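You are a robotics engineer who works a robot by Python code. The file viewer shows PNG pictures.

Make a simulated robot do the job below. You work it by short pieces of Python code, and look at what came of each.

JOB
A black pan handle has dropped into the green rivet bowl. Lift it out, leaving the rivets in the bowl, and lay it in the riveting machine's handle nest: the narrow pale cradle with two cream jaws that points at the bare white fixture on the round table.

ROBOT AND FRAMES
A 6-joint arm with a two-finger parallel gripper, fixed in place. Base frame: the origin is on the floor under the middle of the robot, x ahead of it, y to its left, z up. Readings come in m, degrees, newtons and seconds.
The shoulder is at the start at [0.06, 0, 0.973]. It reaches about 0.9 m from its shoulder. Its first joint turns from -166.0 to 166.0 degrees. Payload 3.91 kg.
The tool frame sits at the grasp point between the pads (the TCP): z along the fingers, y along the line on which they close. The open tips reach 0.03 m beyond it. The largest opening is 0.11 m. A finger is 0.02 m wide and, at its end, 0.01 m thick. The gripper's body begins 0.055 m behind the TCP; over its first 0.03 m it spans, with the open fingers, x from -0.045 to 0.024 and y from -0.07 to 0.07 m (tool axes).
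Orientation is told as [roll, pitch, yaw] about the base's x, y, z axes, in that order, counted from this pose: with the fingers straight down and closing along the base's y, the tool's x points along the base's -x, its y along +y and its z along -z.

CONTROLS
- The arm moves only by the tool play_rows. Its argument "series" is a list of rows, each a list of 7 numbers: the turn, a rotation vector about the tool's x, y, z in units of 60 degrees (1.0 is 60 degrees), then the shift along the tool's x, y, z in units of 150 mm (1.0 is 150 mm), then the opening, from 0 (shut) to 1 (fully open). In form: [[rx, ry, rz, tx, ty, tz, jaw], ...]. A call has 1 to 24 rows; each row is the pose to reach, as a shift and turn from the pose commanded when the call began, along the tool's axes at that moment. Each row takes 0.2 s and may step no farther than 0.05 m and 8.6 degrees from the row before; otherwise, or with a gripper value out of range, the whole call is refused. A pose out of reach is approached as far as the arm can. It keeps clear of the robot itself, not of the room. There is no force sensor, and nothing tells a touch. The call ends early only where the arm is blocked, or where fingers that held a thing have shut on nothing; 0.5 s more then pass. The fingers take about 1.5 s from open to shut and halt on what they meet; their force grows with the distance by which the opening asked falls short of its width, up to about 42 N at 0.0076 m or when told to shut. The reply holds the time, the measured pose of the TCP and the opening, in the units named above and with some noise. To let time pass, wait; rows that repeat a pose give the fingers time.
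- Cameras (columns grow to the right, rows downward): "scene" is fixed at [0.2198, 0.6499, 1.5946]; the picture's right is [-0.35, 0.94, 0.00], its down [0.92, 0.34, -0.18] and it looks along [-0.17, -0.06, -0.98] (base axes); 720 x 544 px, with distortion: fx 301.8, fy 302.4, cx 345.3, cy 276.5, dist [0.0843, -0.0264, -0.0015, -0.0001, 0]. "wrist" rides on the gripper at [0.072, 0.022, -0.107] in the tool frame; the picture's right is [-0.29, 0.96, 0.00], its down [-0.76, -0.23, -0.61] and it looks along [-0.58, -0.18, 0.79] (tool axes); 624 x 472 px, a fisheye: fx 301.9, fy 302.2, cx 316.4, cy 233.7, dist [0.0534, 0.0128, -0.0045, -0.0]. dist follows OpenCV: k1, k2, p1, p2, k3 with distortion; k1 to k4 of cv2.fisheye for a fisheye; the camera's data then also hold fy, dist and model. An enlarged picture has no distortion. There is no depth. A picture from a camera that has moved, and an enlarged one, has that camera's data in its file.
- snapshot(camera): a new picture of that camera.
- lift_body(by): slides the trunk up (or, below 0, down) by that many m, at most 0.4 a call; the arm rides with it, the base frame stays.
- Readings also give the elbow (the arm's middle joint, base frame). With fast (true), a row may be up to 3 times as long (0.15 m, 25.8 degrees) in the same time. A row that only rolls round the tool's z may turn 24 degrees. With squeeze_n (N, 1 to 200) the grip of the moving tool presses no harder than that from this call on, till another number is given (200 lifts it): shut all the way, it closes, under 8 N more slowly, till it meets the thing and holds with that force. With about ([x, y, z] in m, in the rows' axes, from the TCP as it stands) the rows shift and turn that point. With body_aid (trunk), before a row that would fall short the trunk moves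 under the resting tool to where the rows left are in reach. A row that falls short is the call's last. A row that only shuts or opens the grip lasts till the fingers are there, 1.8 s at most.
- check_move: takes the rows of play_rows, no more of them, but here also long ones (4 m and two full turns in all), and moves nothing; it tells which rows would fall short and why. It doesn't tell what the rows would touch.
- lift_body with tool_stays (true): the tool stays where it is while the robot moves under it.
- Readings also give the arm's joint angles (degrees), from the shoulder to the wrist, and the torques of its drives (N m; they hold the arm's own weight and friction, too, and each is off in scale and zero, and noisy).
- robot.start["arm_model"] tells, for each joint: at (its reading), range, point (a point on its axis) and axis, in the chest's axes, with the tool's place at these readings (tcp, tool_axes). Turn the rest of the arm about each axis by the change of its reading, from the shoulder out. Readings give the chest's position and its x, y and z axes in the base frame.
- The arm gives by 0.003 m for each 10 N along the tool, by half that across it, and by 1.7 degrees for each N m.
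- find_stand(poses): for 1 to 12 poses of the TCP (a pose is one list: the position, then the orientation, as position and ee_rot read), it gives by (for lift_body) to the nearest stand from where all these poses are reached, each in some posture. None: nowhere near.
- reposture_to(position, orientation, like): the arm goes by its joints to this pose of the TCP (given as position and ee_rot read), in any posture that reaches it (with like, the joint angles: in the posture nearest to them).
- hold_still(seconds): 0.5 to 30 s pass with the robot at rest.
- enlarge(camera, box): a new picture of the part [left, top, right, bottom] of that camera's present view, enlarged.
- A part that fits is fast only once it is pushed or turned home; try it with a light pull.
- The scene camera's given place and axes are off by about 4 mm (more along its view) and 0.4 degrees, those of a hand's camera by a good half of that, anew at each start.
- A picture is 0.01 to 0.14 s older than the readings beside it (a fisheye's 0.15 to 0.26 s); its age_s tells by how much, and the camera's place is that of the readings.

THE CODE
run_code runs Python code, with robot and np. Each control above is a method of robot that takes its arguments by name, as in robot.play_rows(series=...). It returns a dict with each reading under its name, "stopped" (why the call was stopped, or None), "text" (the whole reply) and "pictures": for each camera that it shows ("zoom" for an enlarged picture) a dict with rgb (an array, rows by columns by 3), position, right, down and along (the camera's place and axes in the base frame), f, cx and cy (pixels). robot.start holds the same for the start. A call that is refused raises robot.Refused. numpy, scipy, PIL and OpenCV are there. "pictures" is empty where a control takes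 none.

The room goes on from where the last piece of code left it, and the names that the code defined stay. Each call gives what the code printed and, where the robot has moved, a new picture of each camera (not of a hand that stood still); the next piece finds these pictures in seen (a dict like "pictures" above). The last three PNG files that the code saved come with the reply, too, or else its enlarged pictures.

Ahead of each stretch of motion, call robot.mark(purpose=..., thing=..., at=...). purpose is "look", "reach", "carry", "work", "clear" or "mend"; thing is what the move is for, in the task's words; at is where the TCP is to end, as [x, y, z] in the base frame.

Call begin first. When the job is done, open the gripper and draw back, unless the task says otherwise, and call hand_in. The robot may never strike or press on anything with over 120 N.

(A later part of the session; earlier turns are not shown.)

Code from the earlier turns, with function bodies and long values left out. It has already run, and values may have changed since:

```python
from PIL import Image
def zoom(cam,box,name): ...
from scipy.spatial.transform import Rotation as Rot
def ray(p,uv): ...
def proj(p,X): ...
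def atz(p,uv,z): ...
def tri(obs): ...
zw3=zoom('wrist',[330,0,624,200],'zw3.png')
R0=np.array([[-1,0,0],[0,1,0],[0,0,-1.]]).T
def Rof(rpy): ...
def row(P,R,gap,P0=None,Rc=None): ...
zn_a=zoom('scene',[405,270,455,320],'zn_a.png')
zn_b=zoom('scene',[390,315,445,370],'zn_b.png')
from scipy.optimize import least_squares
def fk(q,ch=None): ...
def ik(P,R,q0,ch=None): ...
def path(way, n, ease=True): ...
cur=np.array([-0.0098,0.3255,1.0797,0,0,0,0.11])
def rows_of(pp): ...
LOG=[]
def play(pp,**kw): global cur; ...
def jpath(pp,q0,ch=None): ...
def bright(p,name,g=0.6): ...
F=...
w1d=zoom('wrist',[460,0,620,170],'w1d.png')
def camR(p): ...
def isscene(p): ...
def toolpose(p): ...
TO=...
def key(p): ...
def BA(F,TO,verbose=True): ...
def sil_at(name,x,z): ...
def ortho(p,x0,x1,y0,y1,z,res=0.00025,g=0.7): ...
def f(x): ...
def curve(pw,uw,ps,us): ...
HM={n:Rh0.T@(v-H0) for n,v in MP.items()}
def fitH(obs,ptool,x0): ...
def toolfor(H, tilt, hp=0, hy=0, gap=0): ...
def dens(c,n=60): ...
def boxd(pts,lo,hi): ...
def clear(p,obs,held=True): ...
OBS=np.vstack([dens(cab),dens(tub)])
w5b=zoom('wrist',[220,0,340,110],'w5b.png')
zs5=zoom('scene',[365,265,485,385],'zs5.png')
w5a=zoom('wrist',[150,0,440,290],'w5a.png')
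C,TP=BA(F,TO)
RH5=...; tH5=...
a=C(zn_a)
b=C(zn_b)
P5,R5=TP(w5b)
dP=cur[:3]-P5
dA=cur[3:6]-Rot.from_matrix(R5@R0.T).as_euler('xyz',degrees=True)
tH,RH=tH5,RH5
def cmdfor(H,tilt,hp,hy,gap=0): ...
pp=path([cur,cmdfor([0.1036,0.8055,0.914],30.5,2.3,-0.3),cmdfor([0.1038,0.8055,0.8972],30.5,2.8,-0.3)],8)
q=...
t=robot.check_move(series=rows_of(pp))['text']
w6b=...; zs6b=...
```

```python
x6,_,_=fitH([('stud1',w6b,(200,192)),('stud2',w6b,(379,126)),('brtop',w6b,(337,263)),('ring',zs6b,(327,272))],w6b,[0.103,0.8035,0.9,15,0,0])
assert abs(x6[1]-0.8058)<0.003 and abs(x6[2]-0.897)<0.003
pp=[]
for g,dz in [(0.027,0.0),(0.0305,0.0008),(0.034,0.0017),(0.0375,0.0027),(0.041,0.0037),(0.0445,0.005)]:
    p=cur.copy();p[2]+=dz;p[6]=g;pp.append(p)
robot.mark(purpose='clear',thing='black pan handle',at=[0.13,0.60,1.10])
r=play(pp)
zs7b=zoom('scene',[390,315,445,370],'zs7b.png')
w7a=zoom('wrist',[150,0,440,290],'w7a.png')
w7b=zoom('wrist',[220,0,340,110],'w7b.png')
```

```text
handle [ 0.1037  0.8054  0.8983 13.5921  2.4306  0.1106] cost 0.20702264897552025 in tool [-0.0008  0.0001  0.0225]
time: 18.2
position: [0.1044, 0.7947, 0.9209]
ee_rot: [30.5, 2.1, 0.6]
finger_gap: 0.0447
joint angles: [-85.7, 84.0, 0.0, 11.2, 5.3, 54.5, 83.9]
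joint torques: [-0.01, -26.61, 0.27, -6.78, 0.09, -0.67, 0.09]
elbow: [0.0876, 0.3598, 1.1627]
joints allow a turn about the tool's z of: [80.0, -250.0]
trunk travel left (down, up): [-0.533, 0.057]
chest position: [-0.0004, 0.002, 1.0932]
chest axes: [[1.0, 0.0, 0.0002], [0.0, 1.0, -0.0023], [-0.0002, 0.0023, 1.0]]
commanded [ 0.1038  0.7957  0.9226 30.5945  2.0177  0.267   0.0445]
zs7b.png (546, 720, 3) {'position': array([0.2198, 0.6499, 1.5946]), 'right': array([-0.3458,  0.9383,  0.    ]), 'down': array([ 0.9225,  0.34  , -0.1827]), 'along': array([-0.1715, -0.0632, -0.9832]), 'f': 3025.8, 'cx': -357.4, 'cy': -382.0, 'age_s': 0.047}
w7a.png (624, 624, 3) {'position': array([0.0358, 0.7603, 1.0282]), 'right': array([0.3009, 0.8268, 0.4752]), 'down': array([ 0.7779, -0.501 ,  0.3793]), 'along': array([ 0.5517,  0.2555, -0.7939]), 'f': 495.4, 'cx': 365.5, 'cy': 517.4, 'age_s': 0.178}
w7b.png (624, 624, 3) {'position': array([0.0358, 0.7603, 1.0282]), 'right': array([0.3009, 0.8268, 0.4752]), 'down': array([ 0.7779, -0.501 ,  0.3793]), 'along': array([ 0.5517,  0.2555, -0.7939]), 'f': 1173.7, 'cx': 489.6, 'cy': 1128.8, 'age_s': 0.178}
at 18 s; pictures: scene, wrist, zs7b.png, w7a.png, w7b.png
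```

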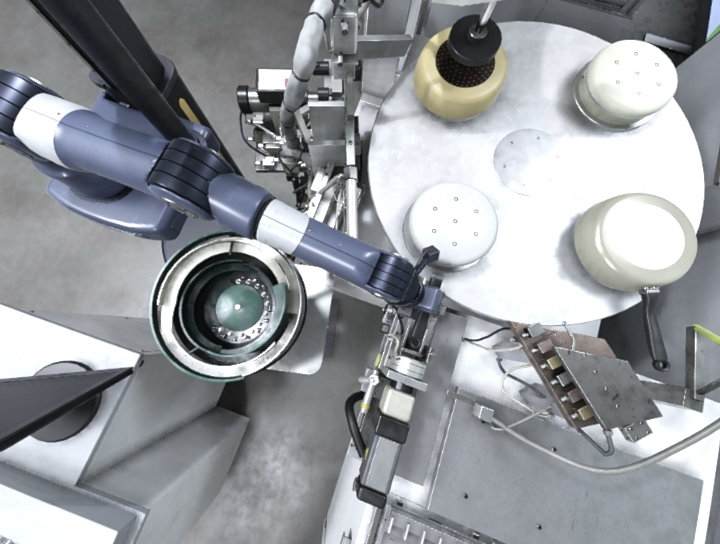

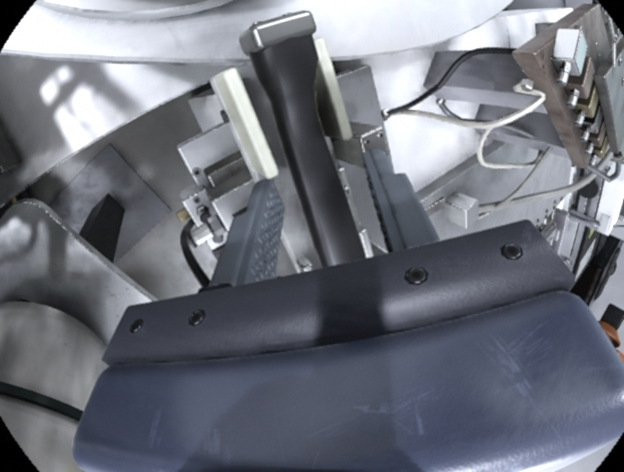

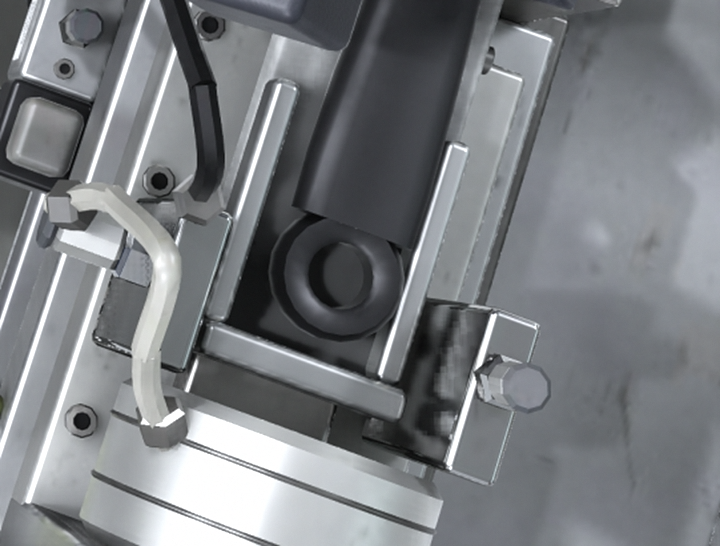

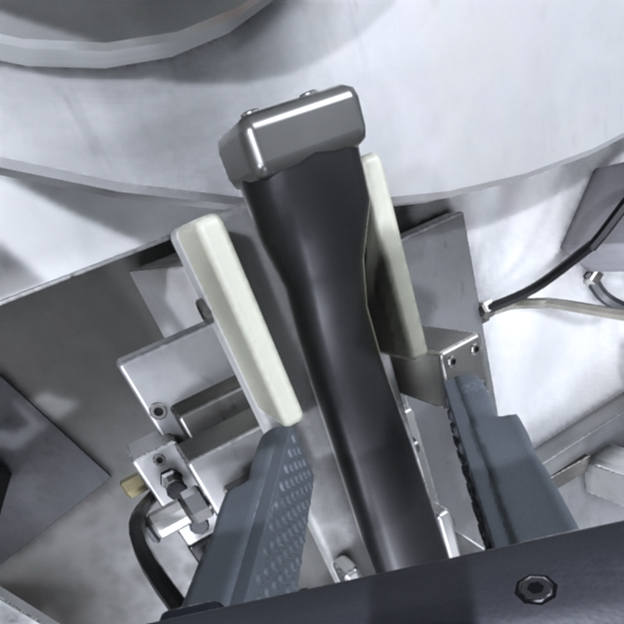

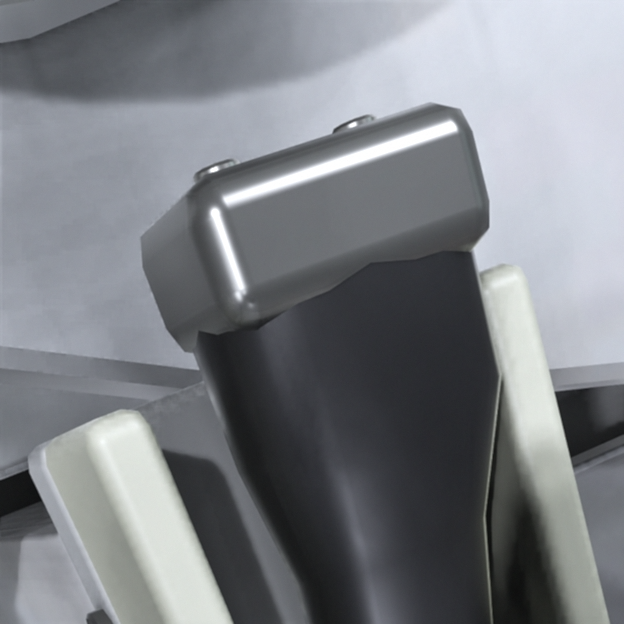

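```python
pp=path([cur,[0.104,0.776,0.962,30.5,2,0.3,0.0445],[0.106,0.74,1.02,29,1,0,0.07],[0.115,0.68,1.075,25,0,0,0.11]],12)
for p in pp: print(p.round(3),clear(p,OBS,False))
t=robot.check_move(series=rows_of(pp))['text'];print(t)
assert t.startswith('every') and min(min(clear(p,OBS,False).values()) for p in pp)>0.008
robot.mark(purpose='clear',thing='black pan handle',at=[0.115,0.68,1.075])
r=play(pp)
zs8=zoom('scene',[365,260,485,380],'zs8.png')
zb8=zoom('scene',[180,250,290,360],'zb8.png')
w8=zoom('wrist',[230,0,400,190],'w8.png')
```

```text
[ 0.104  0.794  0.926 30.594  2.018  0.274  0.044] {'body': 0.028, 'body2': 0.04, 'fing': 0.015}
[ 0.104  0.79   0.935 30.583  2.016  0.289  0.044] {'body': 0.037, 'body2': 0.047, 'fing': 0.016}
[ 0.104  0.782  0.95  30.546  2.009  0.299  0.044] {'body': 0.053, 'body2': 0.056, 'fing': 0.019}
[ 0.104  0.773  0.968 30.454  1.975  0.291  0.045] {'body': 0.073, 'body2': 0.072, 'fing': 0.024}
[ 0.105  0.761  0.989 30.054  1.67   0.173  0.052] {'body': 0.09, 'body2': 0.093, 'fing': 0.029}
[ 0.105  0.747  1.011 29.367  1.193  0.026  0.064] {'body': 0.109, 'body2': 0.117, 'fing': 0.047}
[ 0.107  0.732  1.029 28.577  0.833  0.     0.075] {'body': 0.13, 'body2': 0.14, 'fing': 0.067}
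[ 0.109  0.716  1.046 27.619  0.541  0.     0.086] {'body': 0.149, 'body2': 0.161, 'fing': 0.088}
[ 0.111  0.702  1.059 26.626  0.306  0.     0.096] {'body': 0.165, 'body2': 0.178, 'fing': 0.1}
[ 0.113  0.69   1.068 25.772  0.136  0.     0.103] {'body': 0.177, 'body2': 0.191, 'fing': 0.109}
[ 0.115  0.683  1.073 25.201  0.034  0.     0.108] {'body': 0.185, 'body2': 0.199, 'fing': 0.114}
[ 0.115  0.68   1.075 25.     0.     0.     0.11 ] {'body': 0.187, 'body2': 0.202, 'fing': 0.116}
every row is in reach
time: 21.1
position: [0.1156, 0.6797, 1.0752]
ee_rot: [25.1, 0.2, 0.0]
finger_gap: 0.1079
joint angles: [-84.5, 51.4, 0.0, 47.6, 3.0, 56.0, 83.4]
joint torques: [-0.59, -20.68, 0.24, -7.02, 0.08, -0.47, 0.11]
elbow: [0.0881, 0.2672, 1.3436]
joints allow a turn about the tool's z of: [90.0, -250.0]
trunk travel left (down, up): [-0.533, 0.057]
chest position: [-0.0004, 0.0016, 1.0932]
chest axes: [[1.0, 0.0, 0.0002], [0.0, 1.0, -0.002], [-0.0002, 0.002, 1.0]]
commanded [ 0.115  0.68   1.075 25.     0.     0.     0.11 ]
zs8.png (546, 720, 3) {'position': array([0.2198, 0.6499, 1.5946]), 'right': array([-0.3458,  0.9383,  0.    ]), 'down': array([ 0.9225,  0.34  , -0.1827]), 'along': array([-0.1715, -0.0632, -0.9832]), 'f': 1387.1, 'cx': -0.8, 'cy': 75.4, 'age_s': 0.033}
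zb8.png (546, 720, 3) {'position': array([0.2198, 0.6499, 1.5946]), 'right': array([-0.3458,  0.9383,  0.    ]), 'down': array([ 0.9225,  0.34  , -0.1827]), 'along': array([-0.1715, -0.0632, -0.9832]), 'f': 1512.9, 'cx': 902.7, 'cy': 131.7, 'age_s': 0.033}
w8.png (624, 624, 3) {'position': array([0.043 , 0.6535, 1.1805]), 'right': array([0.2926, 0.8664, 0.4046]), 'down': array([ 0.7627, -0.4667,  0.4478]), 'along': array([ 0.5767,  0.1776, -0.7974]), 'f': 770.8, 'cx': 316.5, 'cy': 736.1, 'age_s': 0.197}
at 21 s; pictures: scene, wrist, zs8.png, zb8.png, w8.png
```

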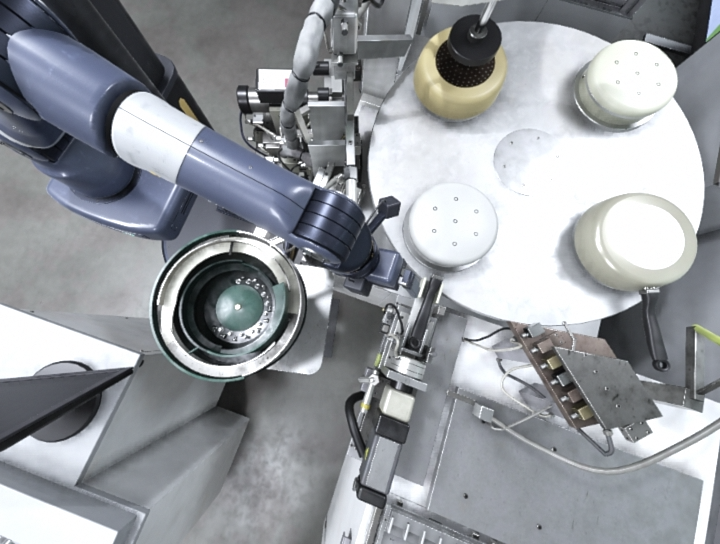

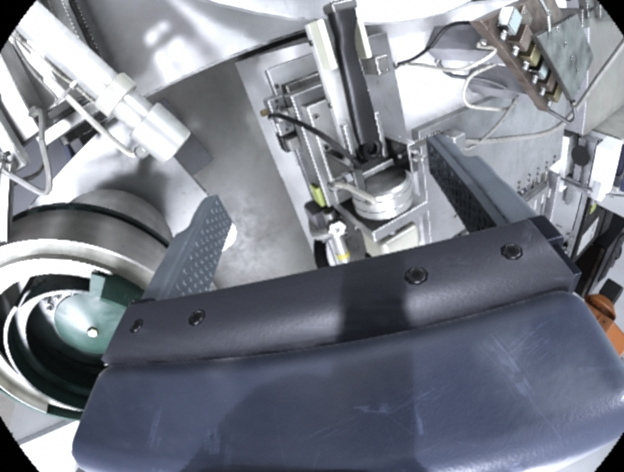

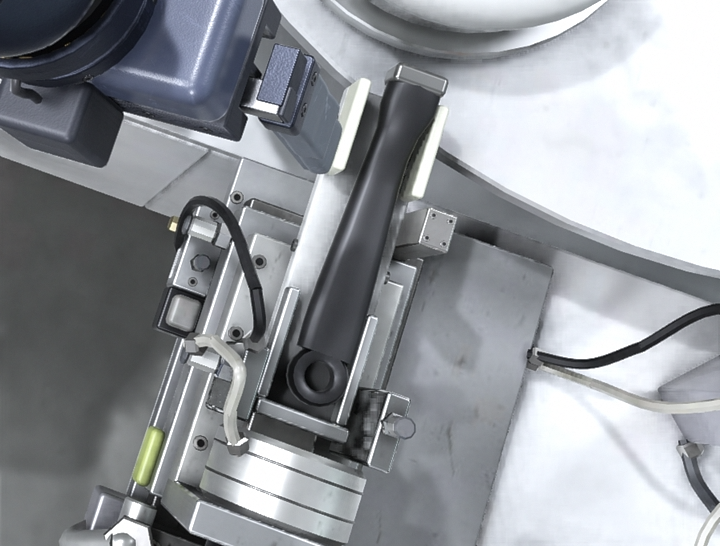

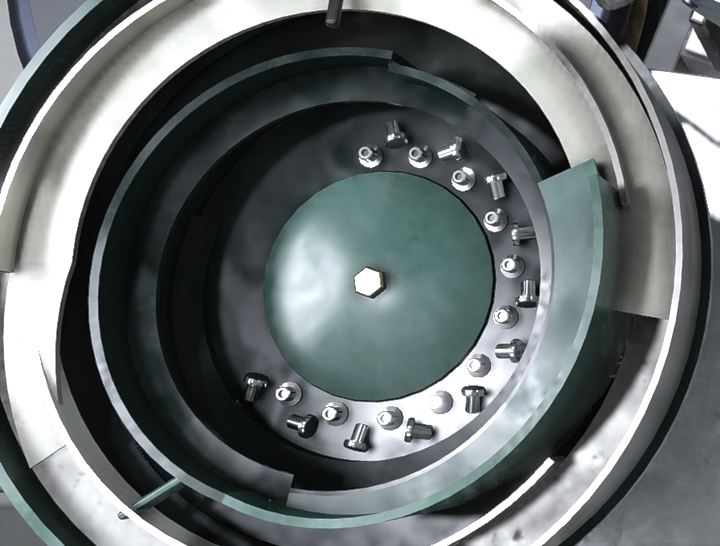

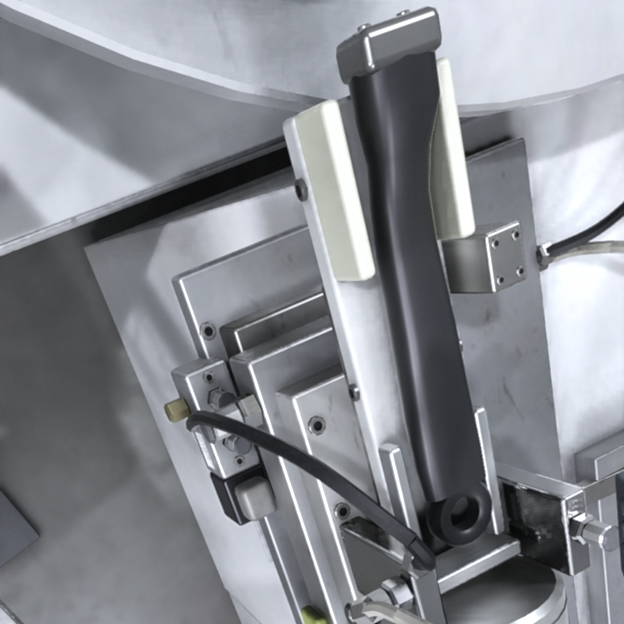

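```python
obs=[('stud1',w7b,(215,166)),('stud2',w7b,(353,121)),('brtop',w7b,(352,212)),('stud1',w8,(363,26)),('stud2',w8,(403,12)),('brtop',w8,(404,39)),('ring',w8,(464,516)),('ring',zs8,(319,376)),('ring',zs7b,(343,276)),('brtop',zs8,(421,79))]
def f(x):
    Rh=Rot.from_euler('xyz',x[3:],degrees=True).as_matrix()
    return np.concatenate([np.cross(x[:3]+Rh@HM[n]-C(p)['position'],ray(C(p),uv))/0.0008 for n,p,uv in obs])
s=least_squares(f,[0.104,0.807,0.89,0,0,0],x_scale=[.001]*3+[1]*3);print(s.x.round(4),s.cost)
print('ring',tri([(C(w8),(464,516)),(C(zs8),(319,376))]),'bracket top',tri([(C(w8),(404,39)),(C(zs8),(421,79)),(C(w7b),(352,212))]),'ref screw',tri([(C(w8),(300,189)),(C(zn_a),(235,178))]))
Image.fromarray(np.hstack([ortho(zs8,0.01,0.23,0.76,0.86,0.895),ortho(w8,0.01,0.23,0.76,0.86,0.895)])).save('o3.png')
```

```text
[ 0.1017  0.8109  0.8848 -0.0633 -3.6796 -0.7935] 18.046018564436203
ring (array([0.1872, 0.8094, 0.8898]), array([0.0002, 0.0002])) bracket top (array([0.0296, 0.8106, 0.909 ]), array([0.0015, 0.0016, 0.0018])) ref screw (array([0.0555, 0.7823, 0.8672]), array([0.0012, 0.0012]))
at 21 s; pictures: o3.png
```

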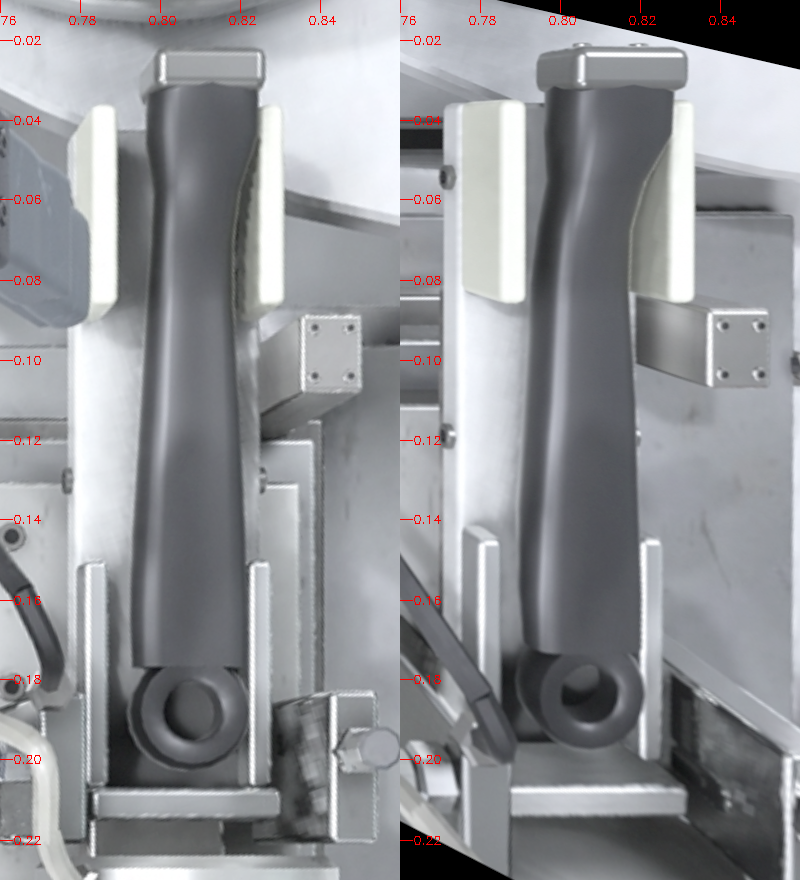

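Request:
hand_in()

```text
Handed in.
```

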